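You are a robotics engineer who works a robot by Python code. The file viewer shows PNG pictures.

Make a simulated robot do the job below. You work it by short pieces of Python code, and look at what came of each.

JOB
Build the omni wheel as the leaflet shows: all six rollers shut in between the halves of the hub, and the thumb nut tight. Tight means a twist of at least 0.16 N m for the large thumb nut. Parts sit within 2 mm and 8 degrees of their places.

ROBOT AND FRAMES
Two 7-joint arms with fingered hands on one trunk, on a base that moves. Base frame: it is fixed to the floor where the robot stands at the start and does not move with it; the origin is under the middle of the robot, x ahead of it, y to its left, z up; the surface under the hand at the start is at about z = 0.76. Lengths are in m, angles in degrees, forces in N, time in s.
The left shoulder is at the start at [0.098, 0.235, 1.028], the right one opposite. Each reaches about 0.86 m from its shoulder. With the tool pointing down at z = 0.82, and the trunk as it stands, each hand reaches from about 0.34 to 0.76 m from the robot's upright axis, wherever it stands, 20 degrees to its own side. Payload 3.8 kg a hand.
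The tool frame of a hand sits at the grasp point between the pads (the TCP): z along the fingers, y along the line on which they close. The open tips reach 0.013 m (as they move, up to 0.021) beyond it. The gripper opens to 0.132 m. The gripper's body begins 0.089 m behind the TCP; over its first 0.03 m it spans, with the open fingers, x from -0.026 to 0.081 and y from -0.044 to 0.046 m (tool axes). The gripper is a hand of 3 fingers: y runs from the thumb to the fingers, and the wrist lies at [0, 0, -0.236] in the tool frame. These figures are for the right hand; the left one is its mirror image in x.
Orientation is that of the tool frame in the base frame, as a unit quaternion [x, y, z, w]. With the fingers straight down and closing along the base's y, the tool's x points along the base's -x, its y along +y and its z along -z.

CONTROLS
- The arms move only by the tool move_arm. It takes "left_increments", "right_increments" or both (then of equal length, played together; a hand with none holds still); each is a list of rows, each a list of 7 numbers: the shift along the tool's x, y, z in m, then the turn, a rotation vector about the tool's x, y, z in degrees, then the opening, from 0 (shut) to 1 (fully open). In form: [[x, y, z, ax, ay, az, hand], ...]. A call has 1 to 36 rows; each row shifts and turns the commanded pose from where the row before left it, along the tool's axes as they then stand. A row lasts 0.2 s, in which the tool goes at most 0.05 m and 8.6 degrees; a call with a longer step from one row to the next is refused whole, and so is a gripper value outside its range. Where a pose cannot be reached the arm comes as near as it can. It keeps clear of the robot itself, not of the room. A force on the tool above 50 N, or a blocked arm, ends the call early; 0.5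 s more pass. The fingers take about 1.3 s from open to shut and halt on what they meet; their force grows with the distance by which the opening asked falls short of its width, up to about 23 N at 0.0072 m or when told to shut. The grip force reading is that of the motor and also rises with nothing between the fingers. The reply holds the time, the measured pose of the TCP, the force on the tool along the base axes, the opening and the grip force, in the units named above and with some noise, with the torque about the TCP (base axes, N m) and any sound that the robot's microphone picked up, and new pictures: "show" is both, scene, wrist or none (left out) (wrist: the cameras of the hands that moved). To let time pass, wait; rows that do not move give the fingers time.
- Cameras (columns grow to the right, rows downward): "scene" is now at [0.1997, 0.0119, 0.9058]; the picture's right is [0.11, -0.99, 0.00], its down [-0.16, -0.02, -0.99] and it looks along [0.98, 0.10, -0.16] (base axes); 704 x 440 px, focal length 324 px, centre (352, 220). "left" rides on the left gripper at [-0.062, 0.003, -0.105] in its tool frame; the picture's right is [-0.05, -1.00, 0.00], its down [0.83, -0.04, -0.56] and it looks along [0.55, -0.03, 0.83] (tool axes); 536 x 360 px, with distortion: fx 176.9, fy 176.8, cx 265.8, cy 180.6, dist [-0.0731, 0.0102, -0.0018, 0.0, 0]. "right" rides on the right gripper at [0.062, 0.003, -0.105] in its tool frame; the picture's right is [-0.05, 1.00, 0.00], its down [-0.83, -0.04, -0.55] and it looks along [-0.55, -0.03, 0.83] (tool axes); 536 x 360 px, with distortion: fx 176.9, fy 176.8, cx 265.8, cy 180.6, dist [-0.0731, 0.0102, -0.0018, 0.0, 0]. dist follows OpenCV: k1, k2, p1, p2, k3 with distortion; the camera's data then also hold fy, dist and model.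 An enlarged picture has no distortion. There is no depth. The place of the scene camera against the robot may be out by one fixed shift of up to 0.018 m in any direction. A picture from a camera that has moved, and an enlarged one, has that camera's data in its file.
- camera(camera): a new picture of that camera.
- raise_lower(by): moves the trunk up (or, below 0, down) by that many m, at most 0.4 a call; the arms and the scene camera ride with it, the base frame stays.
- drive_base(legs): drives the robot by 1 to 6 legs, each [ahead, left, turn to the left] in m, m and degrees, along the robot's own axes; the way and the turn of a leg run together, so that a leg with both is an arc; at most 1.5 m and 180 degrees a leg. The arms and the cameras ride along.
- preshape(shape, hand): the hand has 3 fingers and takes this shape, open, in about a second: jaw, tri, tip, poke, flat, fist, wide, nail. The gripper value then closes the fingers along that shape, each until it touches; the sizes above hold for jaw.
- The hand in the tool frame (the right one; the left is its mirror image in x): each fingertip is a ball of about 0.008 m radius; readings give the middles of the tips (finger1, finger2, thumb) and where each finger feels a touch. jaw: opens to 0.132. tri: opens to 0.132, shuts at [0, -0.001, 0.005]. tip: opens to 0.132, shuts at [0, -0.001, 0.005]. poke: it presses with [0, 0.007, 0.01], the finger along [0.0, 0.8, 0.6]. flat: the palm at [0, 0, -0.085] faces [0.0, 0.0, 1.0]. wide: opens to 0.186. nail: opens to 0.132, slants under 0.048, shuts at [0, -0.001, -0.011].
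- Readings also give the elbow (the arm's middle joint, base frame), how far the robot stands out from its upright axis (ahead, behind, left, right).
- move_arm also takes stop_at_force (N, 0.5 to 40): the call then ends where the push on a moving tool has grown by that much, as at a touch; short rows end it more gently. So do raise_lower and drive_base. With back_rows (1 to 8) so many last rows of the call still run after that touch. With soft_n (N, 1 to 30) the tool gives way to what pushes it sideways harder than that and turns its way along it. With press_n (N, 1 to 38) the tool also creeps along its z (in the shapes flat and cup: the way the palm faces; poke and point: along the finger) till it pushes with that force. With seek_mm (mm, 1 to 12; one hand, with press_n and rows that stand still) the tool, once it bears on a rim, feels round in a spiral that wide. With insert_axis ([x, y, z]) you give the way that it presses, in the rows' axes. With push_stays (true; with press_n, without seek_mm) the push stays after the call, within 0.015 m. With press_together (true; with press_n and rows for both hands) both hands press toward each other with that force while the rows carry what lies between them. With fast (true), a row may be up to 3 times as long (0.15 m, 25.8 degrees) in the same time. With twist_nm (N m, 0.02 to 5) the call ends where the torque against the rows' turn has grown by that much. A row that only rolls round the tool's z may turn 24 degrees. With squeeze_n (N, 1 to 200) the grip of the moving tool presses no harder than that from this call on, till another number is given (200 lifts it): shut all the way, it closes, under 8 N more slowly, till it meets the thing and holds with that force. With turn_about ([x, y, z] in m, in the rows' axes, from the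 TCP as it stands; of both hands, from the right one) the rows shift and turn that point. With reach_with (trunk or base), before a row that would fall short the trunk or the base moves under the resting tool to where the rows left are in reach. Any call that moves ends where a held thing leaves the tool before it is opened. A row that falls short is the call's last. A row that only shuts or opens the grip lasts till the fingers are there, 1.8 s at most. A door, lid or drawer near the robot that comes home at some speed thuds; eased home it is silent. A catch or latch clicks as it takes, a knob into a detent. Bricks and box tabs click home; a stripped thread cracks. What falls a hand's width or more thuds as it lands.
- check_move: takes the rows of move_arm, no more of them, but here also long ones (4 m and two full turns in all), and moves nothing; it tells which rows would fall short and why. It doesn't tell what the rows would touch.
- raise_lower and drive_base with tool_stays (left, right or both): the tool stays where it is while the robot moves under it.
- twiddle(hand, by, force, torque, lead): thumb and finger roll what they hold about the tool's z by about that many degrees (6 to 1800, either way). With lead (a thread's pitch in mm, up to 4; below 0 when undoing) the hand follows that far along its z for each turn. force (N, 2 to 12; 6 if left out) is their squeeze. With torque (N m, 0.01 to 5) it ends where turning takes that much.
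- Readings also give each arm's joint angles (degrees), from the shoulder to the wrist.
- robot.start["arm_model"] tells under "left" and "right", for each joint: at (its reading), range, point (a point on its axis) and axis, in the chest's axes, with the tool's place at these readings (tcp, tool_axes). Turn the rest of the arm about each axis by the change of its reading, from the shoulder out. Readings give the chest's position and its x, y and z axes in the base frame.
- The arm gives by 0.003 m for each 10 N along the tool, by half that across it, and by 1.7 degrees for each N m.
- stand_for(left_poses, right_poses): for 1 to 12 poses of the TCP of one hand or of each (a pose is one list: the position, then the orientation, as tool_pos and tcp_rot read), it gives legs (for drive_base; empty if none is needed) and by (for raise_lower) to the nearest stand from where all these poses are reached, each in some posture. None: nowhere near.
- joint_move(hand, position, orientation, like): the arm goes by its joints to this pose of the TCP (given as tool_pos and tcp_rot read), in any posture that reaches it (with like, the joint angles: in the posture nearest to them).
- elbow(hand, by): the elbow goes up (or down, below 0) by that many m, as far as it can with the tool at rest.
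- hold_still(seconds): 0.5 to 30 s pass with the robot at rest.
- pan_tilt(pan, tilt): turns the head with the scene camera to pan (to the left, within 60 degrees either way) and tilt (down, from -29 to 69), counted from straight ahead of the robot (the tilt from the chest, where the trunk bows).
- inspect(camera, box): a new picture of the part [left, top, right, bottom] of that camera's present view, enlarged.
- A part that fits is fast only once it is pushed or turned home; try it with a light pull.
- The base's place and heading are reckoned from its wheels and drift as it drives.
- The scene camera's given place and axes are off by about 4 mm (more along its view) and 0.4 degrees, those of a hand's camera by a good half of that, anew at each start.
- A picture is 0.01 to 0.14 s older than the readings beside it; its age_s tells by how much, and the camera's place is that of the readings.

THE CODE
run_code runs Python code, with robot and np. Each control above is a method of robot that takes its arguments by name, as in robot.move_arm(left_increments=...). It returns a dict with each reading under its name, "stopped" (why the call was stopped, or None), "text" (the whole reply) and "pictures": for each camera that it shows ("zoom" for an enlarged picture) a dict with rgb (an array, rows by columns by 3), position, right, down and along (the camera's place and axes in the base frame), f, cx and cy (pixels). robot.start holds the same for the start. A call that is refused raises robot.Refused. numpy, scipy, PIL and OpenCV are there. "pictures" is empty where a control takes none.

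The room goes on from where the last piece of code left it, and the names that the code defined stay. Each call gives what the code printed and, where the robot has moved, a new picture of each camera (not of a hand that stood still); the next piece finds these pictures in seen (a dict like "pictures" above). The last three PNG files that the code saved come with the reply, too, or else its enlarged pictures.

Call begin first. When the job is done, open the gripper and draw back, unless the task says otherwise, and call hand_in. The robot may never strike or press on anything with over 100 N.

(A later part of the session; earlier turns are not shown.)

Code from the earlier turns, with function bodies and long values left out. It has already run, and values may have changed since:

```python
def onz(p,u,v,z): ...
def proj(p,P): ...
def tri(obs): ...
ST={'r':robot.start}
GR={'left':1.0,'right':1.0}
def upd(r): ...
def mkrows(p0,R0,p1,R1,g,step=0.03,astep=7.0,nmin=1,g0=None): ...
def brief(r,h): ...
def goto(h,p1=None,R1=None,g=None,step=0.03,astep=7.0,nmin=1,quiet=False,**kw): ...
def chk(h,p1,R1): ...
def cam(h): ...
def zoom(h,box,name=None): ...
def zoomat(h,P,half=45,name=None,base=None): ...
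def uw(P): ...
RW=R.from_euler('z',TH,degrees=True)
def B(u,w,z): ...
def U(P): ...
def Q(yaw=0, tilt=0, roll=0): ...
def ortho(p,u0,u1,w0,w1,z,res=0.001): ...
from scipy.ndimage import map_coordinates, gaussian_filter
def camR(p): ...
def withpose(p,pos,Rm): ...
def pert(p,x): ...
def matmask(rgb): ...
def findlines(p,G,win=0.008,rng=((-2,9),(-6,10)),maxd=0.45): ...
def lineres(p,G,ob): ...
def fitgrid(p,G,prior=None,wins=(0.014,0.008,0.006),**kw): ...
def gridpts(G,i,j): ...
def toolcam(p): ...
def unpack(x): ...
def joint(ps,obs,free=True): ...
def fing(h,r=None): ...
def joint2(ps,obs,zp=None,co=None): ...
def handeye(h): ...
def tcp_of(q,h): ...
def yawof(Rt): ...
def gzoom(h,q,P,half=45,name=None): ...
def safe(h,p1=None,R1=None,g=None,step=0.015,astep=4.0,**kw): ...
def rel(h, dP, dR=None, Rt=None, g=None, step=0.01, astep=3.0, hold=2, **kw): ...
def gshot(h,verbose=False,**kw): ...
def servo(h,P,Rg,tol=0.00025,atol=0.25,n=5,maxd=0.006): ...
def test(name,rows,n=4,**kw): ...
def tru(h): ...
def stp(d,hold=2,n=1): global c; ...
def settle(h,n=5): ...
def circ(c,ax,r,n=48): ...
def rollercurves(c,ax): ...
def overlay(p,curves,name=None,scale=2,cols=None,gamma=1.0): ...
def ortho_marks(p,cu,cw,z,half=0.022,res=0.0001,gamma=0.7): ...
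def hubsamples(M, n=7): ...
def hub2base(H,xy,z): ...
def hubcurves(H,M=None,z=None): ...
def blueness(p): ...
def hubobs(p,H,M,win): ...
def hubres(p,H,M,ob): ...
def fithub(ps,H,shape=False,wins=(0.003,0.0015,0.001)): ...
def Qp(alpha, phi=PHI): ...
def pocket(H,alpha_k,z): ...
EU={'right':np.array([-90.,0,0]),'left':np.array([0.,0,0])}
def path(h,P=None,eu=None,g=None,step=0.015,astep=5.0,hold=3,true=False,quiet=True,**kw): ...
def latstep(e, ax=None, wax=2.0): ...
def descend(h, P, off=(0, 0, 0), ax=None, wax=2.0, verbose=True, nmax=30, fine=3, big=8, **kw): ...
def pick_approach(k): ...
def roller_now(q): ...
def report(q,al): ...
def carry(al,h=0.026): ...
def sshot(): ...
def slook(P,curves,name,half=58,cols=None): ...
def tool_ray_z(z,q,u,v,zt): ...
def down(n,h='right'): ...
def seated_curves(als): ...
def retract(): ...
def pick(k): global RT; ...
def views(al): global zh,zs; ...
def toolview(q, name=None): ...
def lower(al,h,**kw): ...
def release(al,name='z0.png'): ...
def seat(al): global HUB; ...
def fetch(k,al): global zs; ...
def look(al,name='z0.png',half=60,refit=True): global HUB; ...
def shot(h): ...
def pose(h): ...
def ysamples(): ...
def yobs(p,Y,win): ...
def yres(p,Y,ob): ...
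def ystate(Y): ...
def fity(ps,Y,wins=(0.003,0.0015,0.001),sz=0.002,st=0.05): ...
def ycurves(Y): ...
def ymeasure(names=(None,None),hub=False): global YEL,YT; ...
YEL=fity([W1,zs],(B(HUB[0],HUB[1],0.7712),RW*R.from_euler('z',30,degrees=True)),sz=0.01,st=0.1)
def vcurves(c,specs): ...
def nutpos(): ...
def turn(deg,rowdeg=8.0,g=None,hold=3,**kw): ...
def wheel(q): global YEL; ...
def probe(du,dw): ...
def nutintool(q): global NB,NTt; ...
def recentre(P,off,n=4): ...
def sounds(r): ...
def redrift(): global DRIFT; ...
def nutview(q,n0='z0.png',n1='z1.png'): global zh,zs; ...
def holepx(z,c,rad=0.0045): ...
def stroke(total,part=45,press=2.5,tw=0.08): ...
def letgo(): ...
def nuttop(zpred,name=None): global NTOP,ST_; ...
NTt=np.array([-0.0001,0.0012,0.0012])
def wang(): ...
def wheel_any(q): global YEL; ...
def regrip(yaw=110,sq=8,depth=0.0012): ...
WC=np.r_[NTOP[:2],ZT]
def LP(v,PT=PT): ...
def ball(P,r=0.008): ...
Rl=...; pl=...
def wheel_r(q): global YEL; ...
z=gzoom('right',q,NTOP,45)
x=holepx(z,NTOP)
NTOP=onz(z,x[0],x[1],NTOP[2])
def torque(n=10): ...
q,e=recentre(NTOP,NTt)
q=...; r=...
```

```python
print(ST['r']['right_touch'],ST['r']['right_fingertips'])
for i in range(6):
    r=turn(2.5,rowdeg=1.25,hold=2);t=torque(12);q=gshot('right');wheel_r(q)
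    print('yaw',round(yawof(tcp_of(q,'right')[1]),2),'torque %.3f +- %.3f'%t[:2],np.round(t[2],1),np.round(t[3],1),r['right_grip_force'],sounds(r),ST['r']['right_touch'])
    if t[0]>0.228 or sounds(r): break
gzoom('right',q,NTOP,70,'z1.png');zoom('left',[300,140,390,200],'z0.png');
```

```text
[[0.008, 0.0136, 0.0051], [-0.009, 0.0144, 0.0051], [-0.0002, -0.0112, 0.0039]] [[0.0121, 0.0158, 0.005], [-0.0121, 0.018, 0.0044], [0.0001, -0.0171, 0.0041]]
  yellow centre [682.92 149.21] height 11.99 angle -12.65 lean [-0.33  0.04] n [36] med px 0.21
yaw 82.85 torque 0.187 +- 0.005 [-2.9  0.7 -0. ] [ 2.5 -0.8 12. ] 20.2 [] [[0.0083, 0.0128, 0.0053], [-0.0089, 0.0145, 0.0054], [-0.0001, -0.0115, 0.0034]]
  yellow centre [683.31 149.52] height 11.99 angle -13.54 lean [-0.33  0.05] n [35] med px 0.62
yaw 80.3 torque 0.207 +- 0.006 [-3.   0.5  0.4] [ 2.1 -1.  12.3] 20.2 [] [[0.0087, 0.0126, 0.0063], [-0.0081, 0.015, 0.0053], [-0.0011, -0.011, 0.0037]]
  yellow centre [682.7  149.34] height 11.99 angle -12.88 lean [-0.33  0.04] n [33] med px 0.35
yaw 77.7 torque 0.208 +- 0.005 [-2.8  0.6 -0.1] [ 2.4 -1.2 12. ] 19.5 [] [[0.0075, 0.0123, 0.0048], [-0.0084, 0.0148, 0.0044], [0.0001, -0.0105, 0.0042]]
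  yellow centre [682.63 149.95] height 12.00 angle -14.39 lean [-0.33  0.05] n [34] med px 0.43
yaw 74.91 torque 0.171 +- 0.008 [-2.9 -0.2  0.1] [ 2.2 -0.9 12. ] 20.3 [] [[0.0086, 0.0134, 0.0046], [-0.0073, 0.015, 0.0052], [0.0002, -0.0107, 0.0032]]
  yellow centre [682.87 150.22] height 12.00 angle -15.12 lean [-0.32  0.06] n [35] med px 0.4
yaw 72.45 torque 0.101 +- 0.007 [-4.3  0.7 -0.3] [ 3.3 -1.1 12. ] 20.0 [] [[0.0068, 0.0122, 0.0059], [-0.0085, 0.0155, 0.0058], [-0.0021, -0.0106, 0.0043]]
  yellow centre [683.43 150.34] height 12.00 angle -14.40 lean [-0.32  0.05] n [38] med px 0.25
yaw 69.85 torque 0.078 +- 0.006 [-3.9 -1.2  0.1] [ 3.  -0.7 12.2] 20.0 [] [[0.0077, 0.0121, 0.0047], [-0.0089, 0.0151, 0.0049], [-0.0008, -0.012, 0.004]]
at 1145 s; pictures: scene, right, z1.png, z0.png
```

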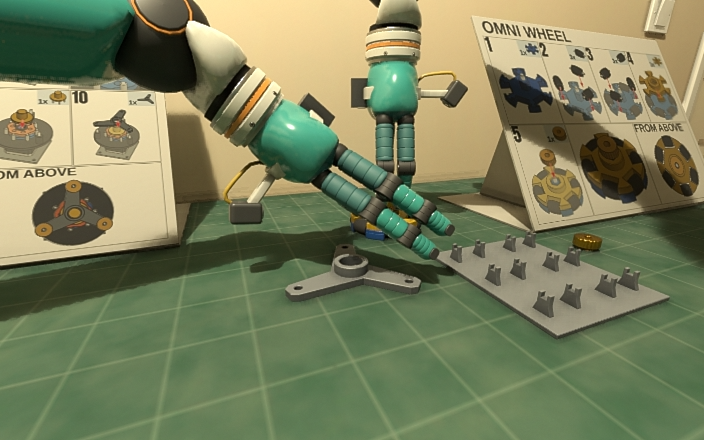

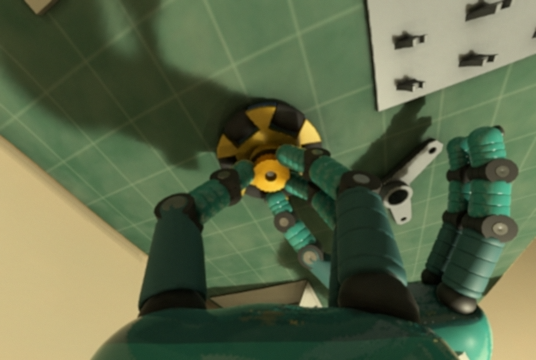

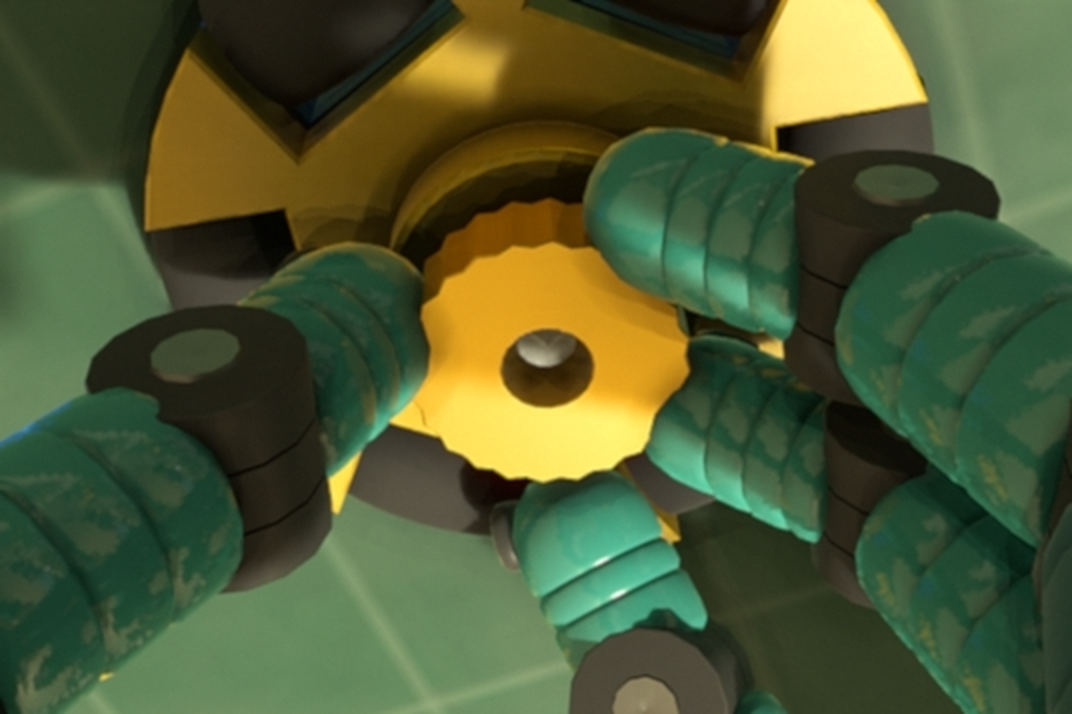

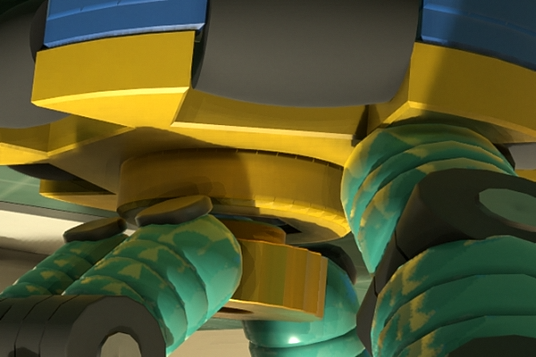

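```python
def nutangle(q):
    z=gzoom('right',q,NTOP,45);x=holepx(z,NTOP);c=onz(z,x[0],x[1],NTOP[2])
    im=np.asarray(z['rgb']).astype(float);L=im[...,0]+im[...,1]
    y0=yawof(tcp_of(q,'right')[1]);out=[]
    for mid in (y0+180,y0):
        a=np.radians(mid+np.linspace(-22.5,22.5,90,endpoint=False));s=0
        for rr in (0.0134,0.0136,0.0138):
            uv=proj(z,c+RW.apply(np.c_[rr*np.cos(a),rr*np.sin(a),0*a]));v=map_coordinates(L,[uv[:,1]-.5,uv[:,0]-.5],order=1)
            v=v-np.polyval(np.polyfit(a-a.mean(),v,1),a-a.mean());s=s+(v*np.exp(24j*a)).sum()
        out.append(s)
    return [round(float(np.degrees(np.angle(s))/24%15),2) for s in out],c
r=rel('right',[0,0,0],g=0.25,hold=4)
print('free',torque(8))
q=gshot('right');wheel_r(q);print(nutangle(q)[0],wang())
r=turn(-(100-EU['right'][0]),rowdeg=5,hold=4)
q=gshot('right');wheel_r(q);a,c=nutangle(q);print(a,wang(),U(c));NTOP=c
q,e=recentre(NTOP,NTt);print(U(e)*1000)
r=rel('right',[0,0,0],g=0.0,hold=6,squeeze_n=200);brief(r,'right')
def state():
    t=torque(10);q=gshot('right');wheel_r(q);a,c=nutangle(q)
    print('yaw',round(yawof(tcp_of(q,'right')[1]),2),'torque %.3f +- %.3f'%t[:2],'nut',a,'wheel',round(wang(),2),'nut-wheel',round((np.mean(a)-wang())%15,2),np.round(t[2],1),np.round(t[3],1))
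    return t
state()
for i in range(7):
    r=turn(2,rowdeg=1,hold=2);t=state();
    if sounds(r): print(sounds(r));break
    if t[0]>0.215: break
gzoom('right',gshot('right'),NTOP,70,'z1.png');
```

```text
free (np.float64(0.010200304556877718), np.float64(0.009682458365518542), array([ 0.1023,  0.1358, -0.1125]), array([ 2.6234, -0.2436, 11.7125]))
  yellow centre [682.74 150.  ] height 12.00 angle -12.91 lean [-0.33  0.04] n [33] med px 0.39
[6.04, 6.01] -12.908406433877404
  yellow centre [682.59 149.97] height 12.00 angle -12.50 lean [-0.33  0.04] n [32] med px 0.29
[5.89, 6.04] -12.503892990983662 [0.6827 0.1494 0.8005]
[-0.5077 -0.0155  0.1564]
right t 1155.3 pos [ 0.6993 -0.0566  0.802 ] z [-0.005  0.006 -1.   ] yaw(y) 82.9 F [1.4, 0.0, 0.7] M [0.07, 0.09, 0.02] w 0.0188 gf 16.3 stop: None
   >> left_mean force: [2.76, -1.75, 12.02]
   >> left_touch: [-, -, [-0.0052, -0.0782, 0.008]]
   >> right_mean force: [0.17, 0.21, 0.04]
   >> right_touch: [[0.0085, 0.0128, 0.0053], [-0.0069, 0.0148, 0.0088], [0.0003, -0.012, 0.0039]]
   >> right joints allow a turn about the tool's z of: [300.0, -40.0]
  yellow centre [682.77 149.9 ] height 11.99 angle -13.09 lean [-0.32  0.04] n [41] med px 0.34
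yaw 100.12 torque 0.013 +- 0.003 nut [5.87, 5.98] wheel -13.09 nut-wheel 4.02 [0.8 0.1 0. ] [ 3.2 -1.  12.1]
  yellow centre [682.08 149.89] height 11.99 angle -13.28 lean [-0.32  0.04] n [39] med px 0.4
yaw 98.24 torque 0.085 +- 0.007 nut [5.68, 5.76] wheel -13.28 nut-wheel 4.0 [-2.5  0.9  0.3] [ 2.  -0.6 12.3]
  yellow centre [681.96 149.99] height 11.99 angle -13.61 lean [-0.32  0.04] n [40] med px 0.36
yaw 96.21 torque 0.130 +- 0.004 nut [5.17, 5.38] wheel -13.61 nut-wheel 3.89 [-2.7  0.7  0.3] [ 1.9 -1.1 12.2]
  yellow centre [681.56 150.1 ] height 11.99 angle -14.26 lean [-0.32  0.05] n [39] med px 0.36
yaw 94.35 torque 0.137 +- 0.006 nut [4.5, 4.69] wheel -14.26 nut-wheel 3.86 [-0.2 -0.8  1.5] [ 2.2 -0.7 12.1]
  yellow centre [682.01 150.21] height 11.99 angle -13.98 lean [-0.32  0.04] n [31] med px 0.35
yaw 92.17 torque 0.027 +- 0.006 nut [5.03, 5.04] wheel -13.98 nut-wheel 4.02 [-1.9 -1.5 -0.2] [ 1.4 -0.3 12.2]
  yellow centre [682.   150.53] height 11.99 angle -13.82 lean [-0.33  0.04] n [32] med px 0.36
yaw 90.49 torque 0.070 +- 0.004 nut [5.2, 5.34] wheel -13.82 nut-wheel 4.09 [-2.8 -3.   1.4] [ 1.8 -0.4 12. ]
  yellow centre [681.76 150.71] height 11.98 angle -14.67 lean [-0.32  0.05] n [29] med px 0.32
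yaw 88.13 torque 0.108 +- 0.007 nut [4.41, 4.71] wheel -14.67 nut-wheel 4.23 [-2.  -3.2  1.1] [ 2.   0.2 12.2]
  yellow centre [681.88 150.75] height 11.98 angle -14.88 lean [-0.33  0.05] n [32] med px 0.3
yaw 86.66 torque 0.133 +- 0.007 nut [4.16, 4.73] wheel -14.88 nut-wheel 4.33 [-3.4 -3.3  1.5] [ 2.2 -0.1 12.2]
at 1193 s; pictures: scene, right, z1.png
```

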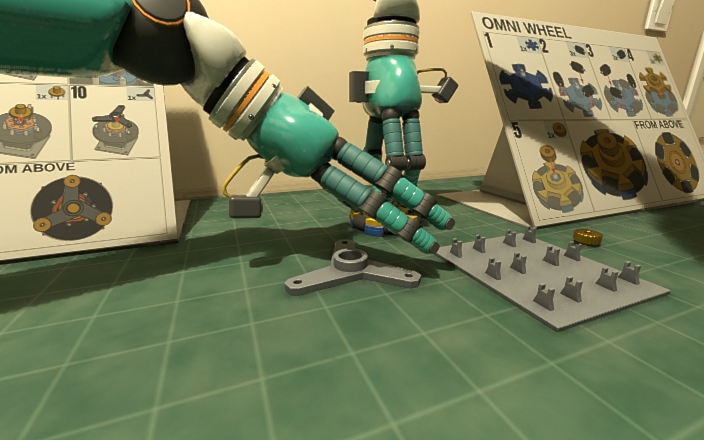

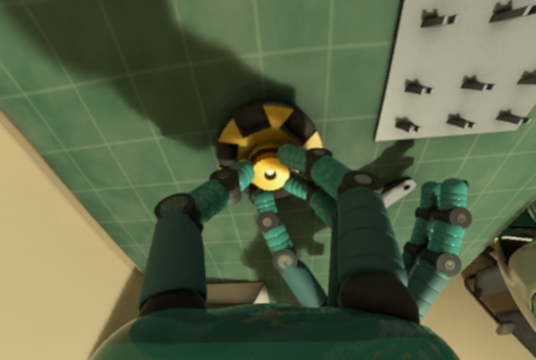

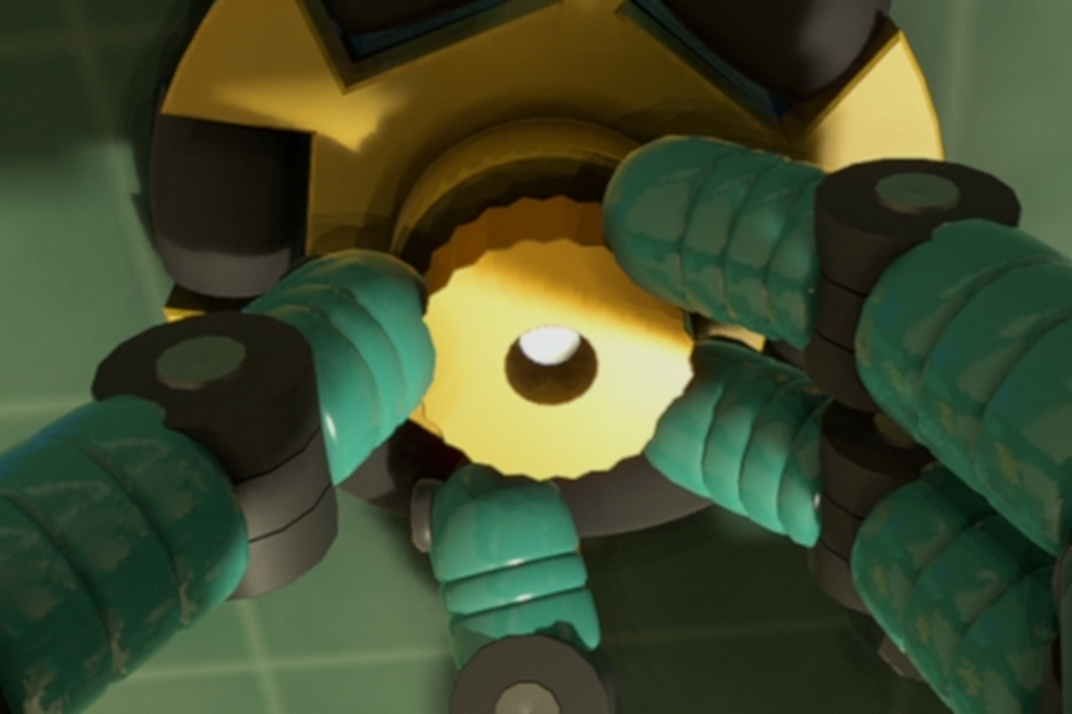

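```python
r=rel('right',[0,0,0],g=0.25,hold=4)
q=gshot('right');wheel_r(q);a,c=nutangle(q);print(a,wang())
yw=np.mean(a)+4+90
r=turn(-(yw-EU['right'][0]),rowdeg=5,hold=4)
q=gshot('right');a,c=nutangle(q);NTOP=c;print(a,U(c))
q,e=recentre(NTOP,NTt);print(U(e)*1000)
r=rel('right',[0,0,0],g=0.0,hold=8,squeeze_n=22);brief(r,'right')
state()
for i in range(7):
    r=turn(3 if i==0 else 1.5,rowdeg=1,hold=2);t=state();print('    ',ST['r']['right_grip_force'],ST['r']['right_touch'])
    if sounds(r): print(sounds(r));break
    if t[0]>0.215: break
```

```text
yellow centre [681.54 150.61] height 11.98 angle -14.29 lean [-0.33  0.05] n [35] med px 0.24
[4.52, 4.97] -14.28800031693733
[4.77, 4.89] [0.6813 0.1501 0.8005]
[-0.3172  0.5498 -0.2576]
right t 1202.5 pos [ 0.6967 -0.0572  0.8025] z [-0.006  0.    -1.   ] yaw(y) 80.9 F [3.0, -0.4, -0.4] M [0.01, 0.01, 0.04] w 0.0199 gf 21.7 stop: None
   >> left_mean force: [1.26, -0.5, 12.36]
   >> left_touch: [-, -, [-0.005, -0.0767, 0.0089]]
   >> right_mean force: [1.2, -0.47, 0.0]
   >> right_touch: [[0.0083, 0.0135, 0.0047], [-0.0074, 0.0145, 0.0055], [0.0, -0.013, 0.0047]]
   >> right joints allow a turn about the tool's z of: [300.0, -40.0]
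  yellow centre [681.19 150.65] height 11.98 angle -14.62 lean [-0.32  0.05] n [40] med px 0.24
yaw 98.12 torque 0.016 +- 0.005 nut [4.58, 4.53] wheel -14.62 nut-wheel 4.17 [ 2.3  0.2 -0.1] [ 1.2 -0.1 12.4]
  yellow centre [681.22 150.65] height 11.97 angle -14.75 lean [-0.32  0.05] n [39] med px 0.29
yaw 95.47 torque 0.098 +- 0.005 nut [4.35, 4.3] wheel -14.75 nut-wheel 4.08 [-0.5  0.3  0.1] [ 1.4 -0.6 12.8]
     21.7 [[0.0082, 0.0137, 0.0054], [-0.0083, 0.0137, 0.0051], [-0.0002, -0.0123, 0.0044]]
  yellow centre [680.75 150.83] height 11.97 angle -15.22 lean [-0.32  0.05] n [39] med px 0.36
yaw 94.08 torque 0.087 +- 0.005 nut [3.7, 3.69] wheel -15.22 nut-wheel 3.91 [ 0.5 -0.7 -0.1] [ 1.9  0.1 12.4]
     22.1 [[0.0083, 0.0128, 0.0051], [-0.0085, 0.0141, 0.0049], [-0.0004, -0.0123, 0.0038]]
  yellow centre [680.36 151.16] height 11.97 angle -15.92 lean [-0.32  0.05] n [41] med px 0.32
yaw 92.51 torque 0.096 +- 0.005 nut [2.99, 3.0] wheel -15.92 nut-wheel 3.91 [-2.1 -1.7 -0.1] [ 1.3  0.2 12.1]
     22.7 [[0.0084, 0.012, 0.0054], [-0.008, 0.0135, 0.0049], [-0.0012, -0.0118, 0.0044]]
  yellow centre [680.55 151.22] height 11.97 angle -15.57 lean [-0.32  0.05] n [41] med px 0.35
yaw 90.86 torque 0.063 +- 0.007 nut [3.08, 3.3] wheel -15.57 nut-wheel 3.76 [-1.8 -2.   0.1] [ 0.6  0.2 12.5]
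     21.8 [[0.0081, 0.0121, 0.0044], [-0.0093, 0.0138, 0.0044], [-0.0013, -0.0122, 0.0045]]
  yellow centre [680.52 151.21] height 11.96 angle -15.81 lean [-0.32  0.05] n [33] med px 0.31
yaw 89.57 torque 0.066 +- 0.007 nut [3.14, 3.24] wheel -15.81 nut-wheel 4.0 [-1.9 -2.2  0.1] [ 1.6  0.2 12.3]
     22.2 [[0.0089, 0.0122, 0.0049], [-0.009, 0.0133, 0.0047], [-0.0008, -0.0119, 0.0045]]
  yellow centre [680.43 151.31] height 11.96 angle -16.10 lean [-0.32  0.05] n [31] med px 0.32
yaw 87.88 torque 0.090 +- 0.007 nut [2.9, 3.16] wheel -16.1 nut-wheel 4.13 [-2.4 -2.6  0.1] [ 1.5  0.6 12.5]
     22.5 [[0.0084, 0.0108, 0.0051], [-0.0087, 0.0142, 0.0047], [-0.0007, -0.0111, 0.0038]]
  yellow centre [680.57 151.42] height 11.96 angle -16.59 lean [-0.32  0.05] n [30] med px 0.37
yaw 86.71 torque 0.096 +- 0.007 nut [2.7, 2.87] wheel -16.59 nut-wheel 4.38 [-2.4 -2.4 -0.2] [ 1.3 -0.  12.3]
     22.2 [[0.0075, 0.0122, 0.0054], [-0.0092, 0.0138, 0.0046], [-0.0015, -0.0109, 0.0044]]
at 1239 s; pictures: scene, 2193_zoom.png, 2206_zoom.png, 2207_zoom.png
```

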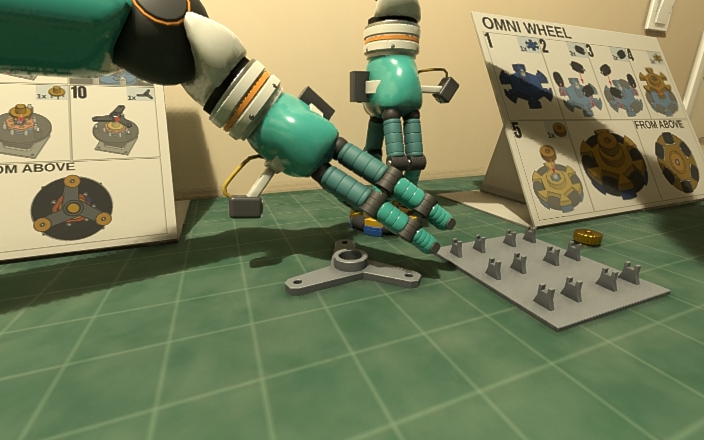

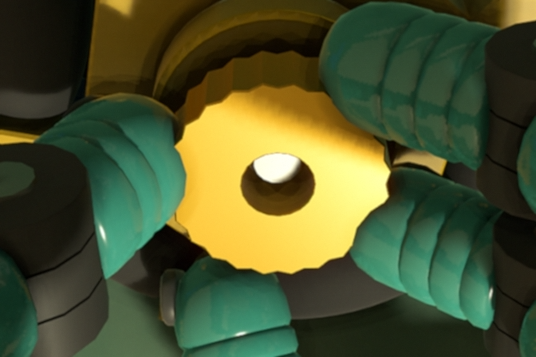

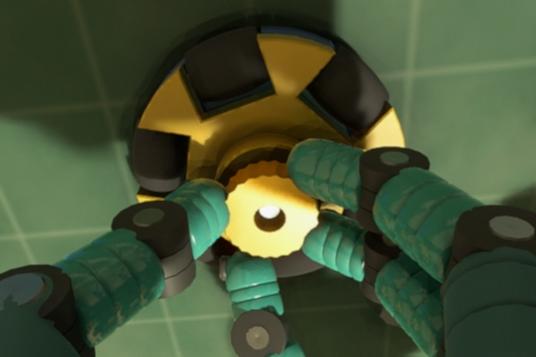

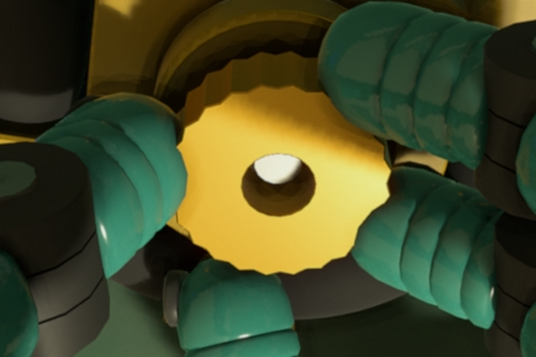

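```python
r = robot.hold_still(seconds=0.6)
print(r['text'])
```

```text
time_s: 1240.0
left_tool_pos: [0.6397, -0.0075, 0.7968]
left_tcp_rot: [-0.561, 0.712, -0.214, -0.364]
left_ft_force: [1.6, 0.8, 13.2]
left_mean force: [1.92, 0.14, 12.47]
left_moment: [-0.31, -0.94, 0.07]
left_width: 0.1318
left_grip_force: 0.1
left_shape: jaw
left_fingertips: [[-0.0119, 0.074, 0.0047], [0.0125, 0.0736, 0.0054], [-0.0001, -0.0738, 0.0052]]
left_touch: [-, -, [-0.0047, -0.0761, 0.009]]
left_joint angles: [108.9, 25.1, -74.3, 87.9, -80.4, 42.1, 70.8]
left_elbow: [0.6943, 0.4591, 0.9592]
right_tool_pos: [0.6928, -0.0611, 0.8014]
right_tcp_rot: [-0.57, 0.822, 0.002, 0.0]
right_ft_force: [-4.0, -2.1, 0.0]
right_mean force: [-3.0, -1.35, -0.33]
right_moment: [0.02, -0.02, 0.09]
right_width: 0.0186
right_grip_force: 22.1
right_shape: tip
right_fingertips: [[0.0117, 0.0154, 0.0044], [-0.0126, 0.018, 0.0055], [-0.0001, -0.0174, 0.0036]]
right_touch: [[0.008, 0.0116, 0.0055], [-0.0085, 0.0148, 0.0055], [-0.0009, -0.0107, 0.004]]
right_joint angles: [103.9, 88.6, -71.0, 113.4, 96.6, -84.1, -117.3]
right_elbow: [0.4557, -0.2383, 1.0636]
trunk travel left (down, up): [-0.321, 0.161]
robot x, y, heading: [0.259, 0.2998, -7.5]
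stands out: [0.543, 0.285, 0.307, 0.579]
chest position: [0.3048, 0.2921, 1.0212]
chest axes: [[0.8481, -0.1122, -0.5178], [0.131, 0.9914, -0.0002], [0.5134, -0.0677, 0.8555]]
head pan, tilt: [-31.9, 18.0]
at 1240 s; pictures: scene
```

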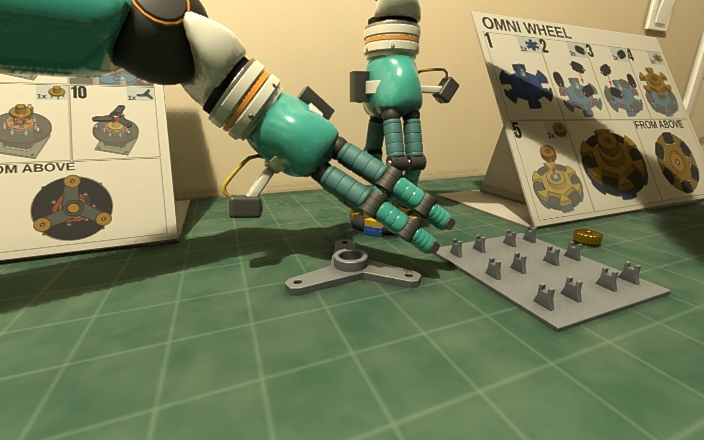

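```python
print(NTOP,U(NTOP),NTt,GR,EU)
r=rel('right',[0,0,0],g=0.27,hold=5);brief(r,'right')
r=turn(-13,rowdeg=4);brief(r,'right')
q,e=recentre(NTOP,np.array([NTt[0],NTt[1],0.0004]));print('err',np.round(e*1000,2))
t=state()
r=robot.hold_still(seconds=0.5);print(r['right_touch'],r['left_touch'],r['right_tool_pos'])
```

```text
[ 0.6954 -0.0556  0.8005] [0.6813 0.1501 0.8005] [-0.0001  0.0012  0.0012] {'left': 1.0, 'right': 0.0} {'right': array([86.4775,  0.    ,  0.    ]), 'left': array([100., -48.,  12.])}
right t 1242.1 pos [ 0.6972 -0.0554  0.8015] z [-0.001  0.002 -1.   ] yaw(y) 69.4 F [0.5, 0.0, -0.3] M [-0.02, 0.01, 0.03] w 0.0356 gf 0.1 stop: None
   >> left_mean force: [1.21, -0.35, 12.47]
   >> left_touch: [-, -, [-0.0046, -0.077, 0.0077]]
   >> right_mean force: [-0.83, -0.45, 0.0]
   >> right joints allow a turn about the tool's z of: [290.0, -50.0]
right t 1243.8 pos [ 0.6976 -0.0558  0.8014] z [ 0.     0.003 -1.   ] yaw(y) 82.0 F [0.2, 0.4, -0.9] M [0.0, -0.03, 0.03] w 0.0356 gf 0.0 stop: None
   >> left_mean force: [1.99, -0.61, 12.33]
   >> left_touch: [-, -, [-0.0047, -0.076, 0.0086]]
   >> right_mean force: [0.15, 0.03, 0.12]
   >> right joints allow a turn about the tool's z of: [300.0, -40.0]
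err [-0.03  0.31  0.14]
  yellow centre [679.98 151.38] height 11.96 angle -15.82 lean [-0.32  0.05] n [44] med px 0.46
yaw 99.14 torque -0.002 +- 0.006 nut [2.77, 2.86] wheel -15.82 nut-wheel 3.64 [-0.1  0.1 -0.2] [ 0.7  0.1 12.5]
Traceback (most recent call last):
  File "code94", line 6, in <module>
    r=robot.hold_still(seconds=0.5);print(r['right_touch'],r['left_touch'],r['right_tool_pos'])
                                          ~^^^^^^^^^^^^^^^
KeyError: 'right_touch'
at 1249 s; pictures: scene, right, 2227_zoom.png, 2228_zoom.png
```

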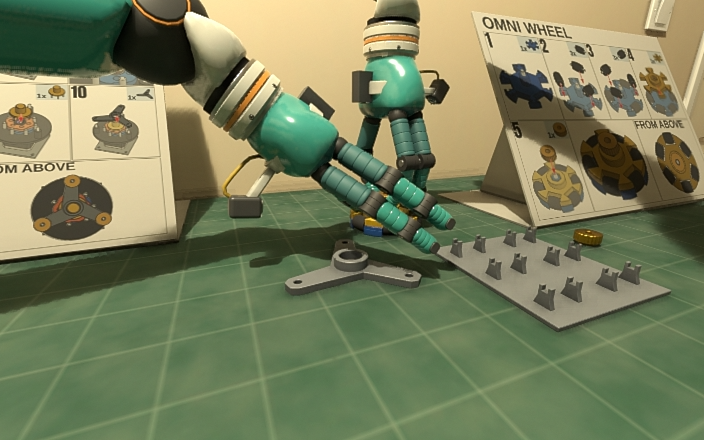

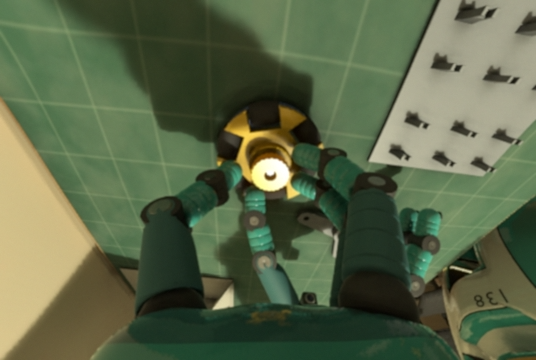

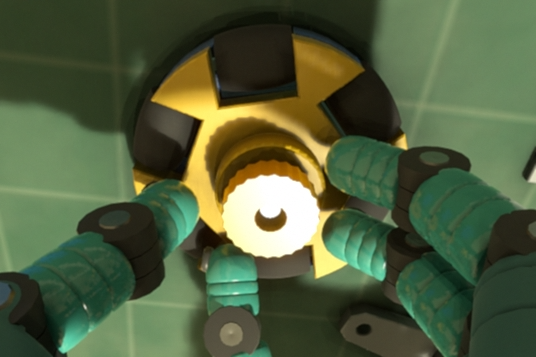

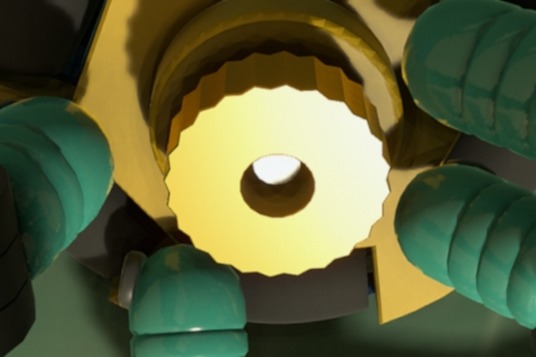

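```python
r=rel('right',[0,0,0],g=0.0,hold=7,squeeze_n=20);brief(r,'right');print(r.get('right_touch'))
t=torque(8);print('t0',np.round(t[0],3),np.round(t[2],1))
last=-1
for i in range(8):
    r=turn(2.5,rowdeg=1.25,hold=2)
    t=torque(10)
    print(i,'yaw',round(EU['right'][0],1),'torque %.3f +- %.3f'%t[:2],np.round(t[2],1),np.round(t[3],1),r.get('right_touch'),sounds(r))
    if t[0]>0.18 or t[0]<last-0.03: break
    last=t[0]
state()
```

```text
right t 1251.4 pos [ 0.6972 -0.057   0.7998] z [-0.003  0.    -1.   ] yaw(y) 82.0 F [-0.2, -1.1, -0.2] M [-0.01, 0.09, 0.04] w 0.0198 gf 14.0 stop: None
   >> left_mean force: [1.31, -0.34, 12.15]
   >> left_touch: [-, -, [-0.0052, -0.0756, 0.0079]]
   >> right_mean force: [-0.37, -0.21, 0.25]
   >> right_touch: [[0.0076, 0.0158, 0.0117], [-0.0093, 0.0151, 0.0061], [0.0001, -0.0111, 0.0039]]
   >> right joints allow a turn about the tool's z of: [300.0, -40.0]
[[0.0076, 0.0158, 0.0117], [-0.0093, 0.0151, 0.0061], [0.0001, -0.0111, 0.0039]]
t0 0.034 [ 0.  -0.8 -0. ]
0 yaw 96.9 torque 0.085 +- 0.005 [-1.7 -2.6  0. ] [ 1.2  0.5 12.6] [[0.0081, 0.012, 0.0043], [-0.0076, 0.0157, 0.0096], [0.0005, -0.0104, 0.0039]] []
1 yaw 94.2 torque 0.095 +- 0.005 [-1.  -3.7  1.4] [ 1.4  0.6 12.5] [[0.0067, 0.012, 0.0051], [-0.0079, 0.0176, 0.0079], [-0.0001, -0.011, 0.0031]] []
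2 yaw 91.7 torque 0.056 +- 0.004 [-1.6 -2.4  0.3] [ 1.1  0.8 12.6] [[0.0073, 0.0118, 0.006], [-0.0093, 0.0162, 0.0078], [-0.0018, -0.0112, 0.0038]] []
  yellow centre [679.79 152.01] height 11.96 angle -16.20 lean [-0.32  0.05] n [36] med px 0.39
yaw 91.91 torque 0.050 +- 0.007 nut [1.91, 2.55] wheel -16.2 nut-wheel 3.43 [-1.1 -2.5  0.2] [ 1.   0.5 12.2]
at 1269 s; pictures: scene, right, 2284_zoom.png, 2285_zoom.png
```

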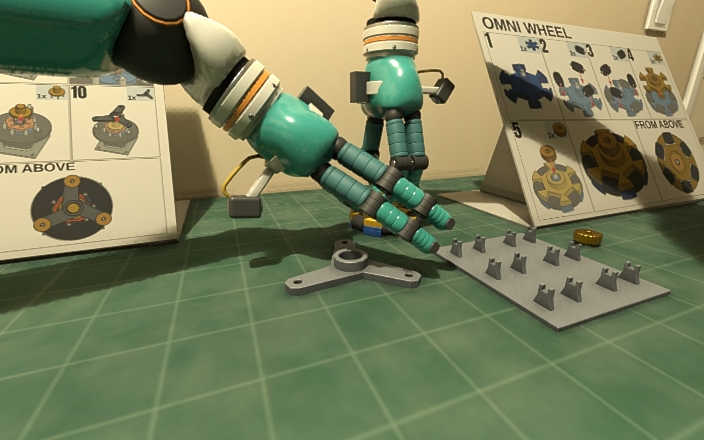

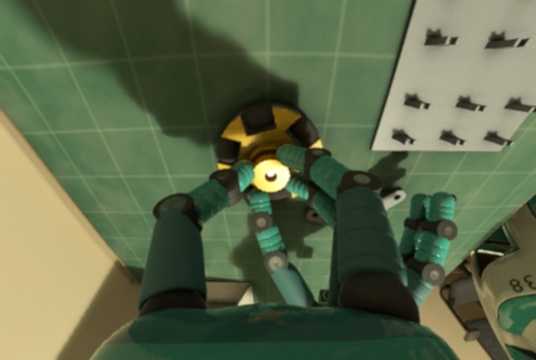

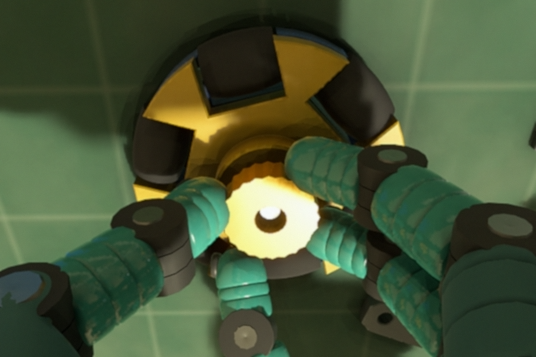

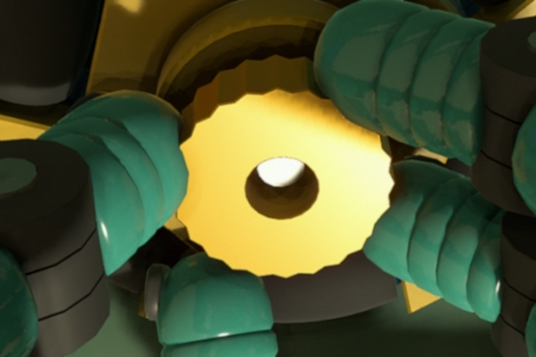

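```python
r=rel('right',[0,0,0],g=0.27,hold=5)
r=turn(-(101-EU['right'][0]),rowdeg=4)
q,e=recentre(NTOP,np.array([NTt[0],NTt[1],0.0012]));print('err',np.round(e*1000,2))
t=torque(6);print('free',np.round(t[0],3),np.round(t[2],1))
r=rel('right',[0,0,0],g=0.0,hold=14,squeeze_n=22);brief(r,'right');print(r.get('right_touch'),r['right_fingertips'])
t=torque(6);print('t0',np.round(t[0],3),np.round(t[2],1))
log=[]
for i in range(14):
    r=turn(1.25,rowdeg=1.25,hold=0)
    M=np.array(r['right_moment']);F=np.array(r['right_ft_force']);off=pose('right')[1].apply([NTt[0],NTt[1],0])
    tz=M[2]-np.cross(off,F)[2];log.append(tz)
    print(i,'yaw',round(EU['right'][0],1),'tz %.3f'%tz,'gf',r['right_grip_force'],np.round(U(F),1),np.round(U(np.array(r['left_ft_force'])),1),r.get('right_touch'),sounds(r))
    if len(log)>2 and np.mean(log[-2:])>0.19: break
state()
```

```text
err [-0.19  0.05  0.33]
free 0.009 [ 0.2  0.2 -0. ]
right t 1281.2 pos [ 0.6972 -0.0557  0.8021] z [-0.001  0.004 -1.   ] yaw(y) 83.9 F [1.2, 0.3, -0.6] M [-0.01, 0.03, 0.04] w 0.0195 gf 22.0 stop: None
   >> left_mean force: [0.63, 0.26, 12.55]
   >> left_touch: [-, -, [-0.0054, -0.0758, 0.0077]]
   >> right_mean force: [0.49, -0.42, 0.06]
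   >> right_touch: [[0.008, 0.0118, 0.0055], [-0.0085, 0.0144, 0.0062], [0.0002, -0.0103, 0.0041]]
   >> right joints allow a turn about the tool's z of: [300.0, -40.0]
[[0.008, 0.0118, 0.0055], [-0.0085, 0.0144, 0.0062], [0.0002, -0.0103, 0.0041]] [[0.0128, 0.0163, 0.0042], [-0.0121, 0.0204, 0.0045], [0.0004, -0.0148, 0.0042]]
t0 0.016 [ 1.  -0.6 -0.1]
0 yaw 99.8 tz 0.039 gf 22.2 [ 1.  -0.8 -0.3] [ 0.3  0.4 13.6] [[0.0081, 0.0115, 0.0043], [-0.0096, 0.015, 0.0065], [0.0008, -0.0101, 0.0048]] []
1 yaw 98.7 tz 0.090 gf 21.9 [-0.3  0.  -0.3] [ 0.4  0.2 12.1] [[0.0081, 0.0124, 0.0041], [-0.0089, 0.0152, 0.0056], [0.0003, -0.0107, 0.0037]] []
2 yaw 97.3 tz 0.118 gf 21.5 [ 0.9 -1.5 -0.5] [-0.7  0.6 12.8] [[0.0071, 0.0122, 0.0037], [-0.0091, 0.0151, 0.0056], [0.0001, -0.0101, 0.0036]] []
3 yaw 96.3 tz 0.129 gf 21.5 [ 0.4 -1.1  0. ] [-0.6  0.6 12.7] [[0.0077, 0.012, 0.0044], [-0.0104, 0.0152, 0.0059], [-0.0017, -0.0101, 0.0046]] []
4 yaw 94.5 tz 0.057 gf 21.6 [-1.  -2.2 -0.1] [-0.   0.8 14. ] [[0.0077, 0.0122, 0.0042], [-0.0097, 0.0149, 0.0056], [-0.0021, -0.0105, 0.0041]] []
5 yaw 93.6 tz 0.057 gf 21.8 [ 0.1 -2.6  0.6] [ 0.3  0.4 12.6] [[0.0071, 0.0116, 0.0041], [-0.0101, 0.0146, 0.0044], [-0.0024, -0.0101, 0.0041]] []
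6 yaw 92.0 tz 0.056 gf 21.7 [-0.8 -3.5 -0.1] [ 0.1  1.  12.1] [[0.0064, 0.0111, 0.0038], [-0.0103, 0.0156, 0.0049], [-0.0023, -0.0094, 0.0038]] []
7 yaw 91.1 tz 0.117 gf 21.7 [-1.7 -2.2  0.7] [-0.1  0.2 12.1] [[0.0069, 0.0105, 0.0038], [-0.0098, 0.0154, 0.0051], [-0.0015, -0.0102, 0.0043]] []
8 yaw 89.6 tz 0.097 gf 21.4 [-1.4 -2.4 -0.3] [ 0.3  1.4 12.5] [[0.0072, 0.01, 0.0042], [-0.0091, 0.0163, 0.0053], [-0.0012, -0.0092, 0.0042]] []
9 yaw 88.6 tz 0.125 gf 21.7 [-1.1 -3.8 -1.1] [ 0.1  1.3 13. ] [[0.007, 0.0107, 0.0034], [-0.009, 0.0163, 0.0044], [-0.0011, -0.0104, 0.0043]] []
10 yaw 87.4 tz 0.107 gf 22.4 [-1.3 -2.2 -0.5] [ 0.2  0.5 12.2] [[0.0064, 0.0109, 0.004], [-0.0093, 0.0167, 0.0044], [-0.001, -0.0098, 0.0024]] []
11 yaw 86.0 tz 0.126 gf 21.7 [-2.4 -2.9  0.2] [-0.2  1.2 13.5] [[0.0074, 0.012, 0.0044], [-0.0094, 0.0159, 0.0052], [-0.0009, -0.01, 0.0035]] []
12 yaw 85.1 tz 0.117 gf 22.4 [-2.9 -1.8 -1. ] [ 0.3  0.4 12.2] [[0.007, 0.0105, 0.0027], [-0.0088, 0.0165, 0.0054], [-0.0015, -0.01, 0.0034]] []
13 yaw 83.7 tz 0.164 gf 22.2 [-3.7 -4.  -0.4] [ 0.4  1.9 12.4] [[0.007, 0.012, 0.0039], [-0.0094, 0.0167, 0.0056], [-0.0014, -0.0089, 0.0031]] []
  yellow centre [678.23 153.19] height 11.95 angle -20.22 lean [-0.32  0.07] n [28] med px 0.47
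yaw 83.82 torque 0.140 +- 0.005 nut [10.82, 0.24] wheel -20.22 nut-wheel 10.75 [-3.3 -4.  -0.2] [ 0.4  1.4 12.7]
at 1294 s; pictures: scene, right, 2332_zoom.png, 2333_zoom.png
```

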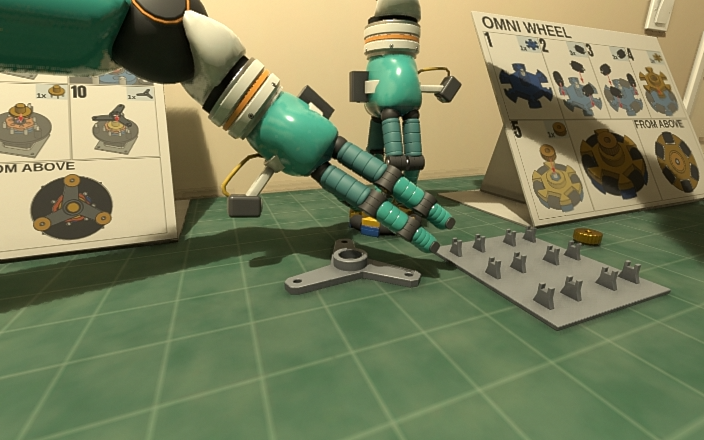

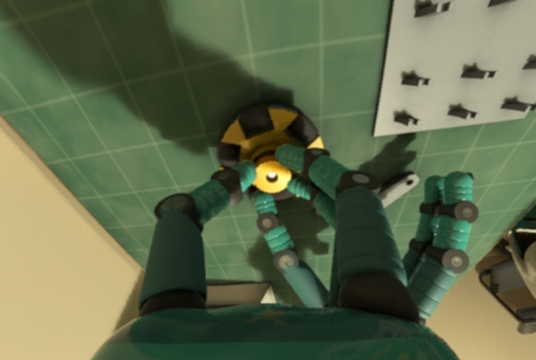

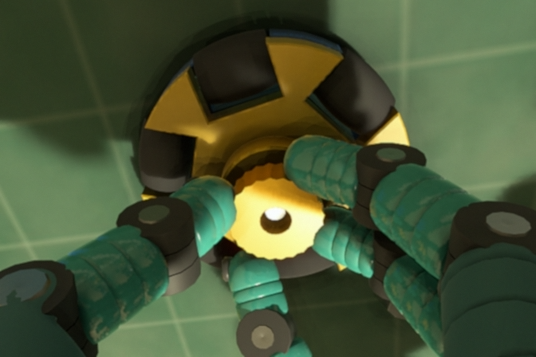

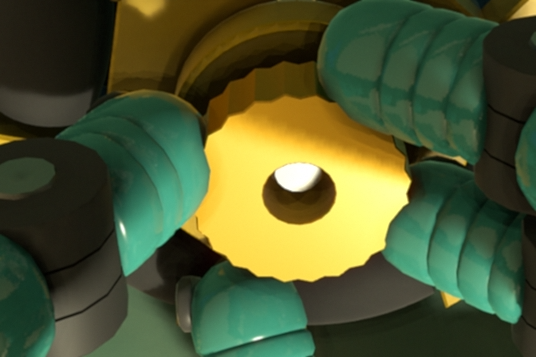

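```python
last=0.14
for i in range(5):
    r=turn(1.5,rowdeg=1.5,hold=1)
    t=torque(6)
    print(i,'yaw',round(EU['right'][0],1),'torque %.3f +- %.3f'%t[:2],np.round(t[2],1),np.round(t[3],1),r.get('right_touch'),r.get('left_touch'),sounds(r))
    if t[0]>0.185 or t[0]<last-0.04: break
    last=t[0]
state()
```

```text
0 yaw 82.3 torque 0.172 +- 0.009 [-4.4 -3.1 -0.3] [ 1.   0.9 12.4] [[0.0064, 0.0127, 0.0058], [-0.0092, 0.0163, 0.0046], [-0.001, -0.0091, 0.0034]] [None, None, [-0.0048, -0.0775, 0.0082]] []
1 yaw 80.9 torque 0.145 +- 0.008 [-5.  -3.1  0.1] [ 0.8  1.  12.3] [[0.0065, 0.0123, 0.005], [-0.009, 0.0176, 0.004], [-0.0015, -0.0094, 0.0028]] [None, None, [-0.0052, -0.0762, 0.0085]] []
2 yaw 79.4 torque 0.193 +- 0.008 [-5.2 -3.4 -0.1] [ 1.   1.  12.2] [[0.0066, 0.0118, 0.0051], [-0.0088, 0.0173, 0.0055], [-0.0006, -0.0096, 0.003]] [None, None, [-0.005, -0.0757, 0.0096]] []
  yellow centre [678.3  153.45] height 11.95 angle -20.53 lean [-0.32  0.07] n [26] med px 0.42
yaw 79.47 torque 0.189 +- 0.007 nut [8.92, 5.39] wheel -20.53 nut-wheel 12.69 [-5.3 -3.4  0.2] [ 0.8  0.8 12.3]
at 1307 s; pictures: scene, right, 2367_zoom.png, 2368_zoom.png
```

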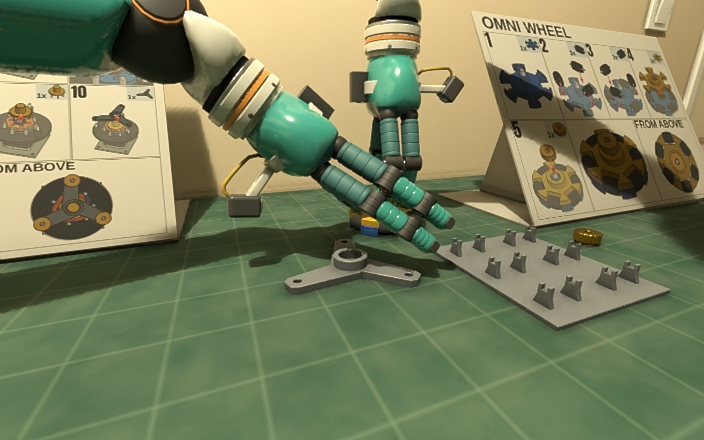

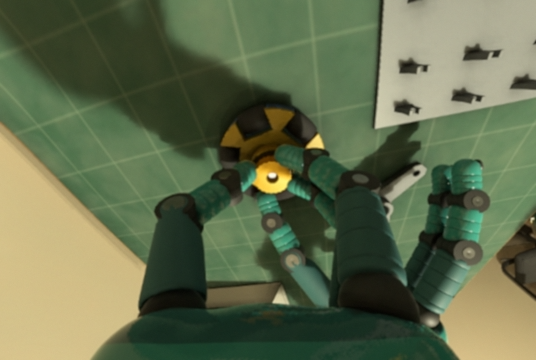

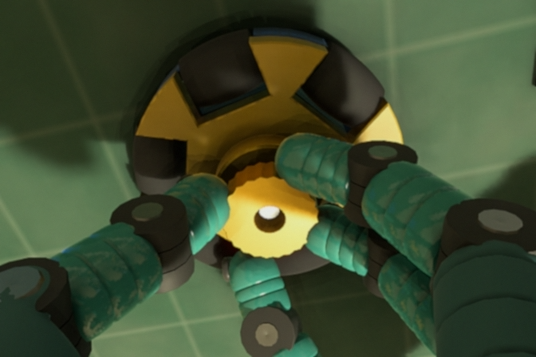

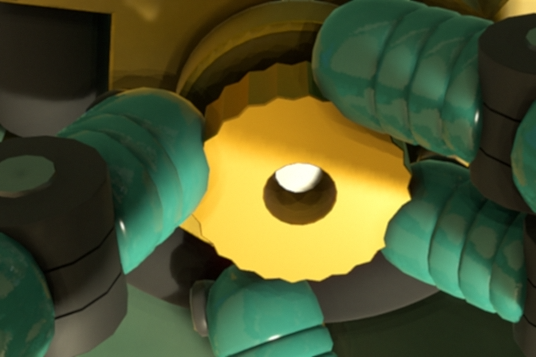

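```python
r=rel('right',[0,0,0],g=0.29,hold=6);brief(r,'right');print(r.get('right_touch'),sounds(r))
q=gshot('right');wheel_r(q)
print('wheel',wang(),U(NTOP))
r=rel('right',[0,0,0.02],step=0.004,hold=2);print(r.get('right_touch'),sounds(r))
r=rel('right',[0,0,0.035],step=0.007,hold=3);brief(r,'right');print(sounds(r))
```

```text
right t 1309.8 pos [ 0.6956 -0.0569  0.8004] z [-0.003  0.001 -1.   ] yaw(y) 62.7 F [-0.4, -0.1, 0.8] M [-0.03, 0.02, -0.01] w 0.0393 gf 0.0 stop: None
   >> left_mean force: [1.28, 0.43, 12.72]
   >> left_touch: [-, -, [-0.0049, -0.0772, 0.0079]]
   >> right_mean force: [-0.34, -0.21, 0.47]
   >> right joints allow a turn about the tool's z of: [280.0, -60.0]
None []
  yellow centre [678.15 153.36] height 11.95 angle -20.84 lean [-0.32  0.07] n [27] med px 0.32
wheel -20.838267580082903 [0.6813 0.1501 0.8005]
None []
right t 1312.9 pos [ 0.696  -0.0573  0.8564] z [-0.001  0.002 -1.   ] yaw(y) 62.1 F [-0.2, -0.6, -0.6] M [0.01, -0.01, 0.01] w 0.0393 gf 0.1 stop: None
   >> left_mean force: [0.91, 0.24, 12.41]
   >> left_touch: [-, -, [-0.0047, -0.0765, 0.0085]]
   >> right_mean force: [0.21, 0.01, -0.11]
   >> right joints allow a turn about the tool's z of: [280.0, -60.0]
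[]
at 1313 s; pictures: scene, right, 2372_zoom.png
```

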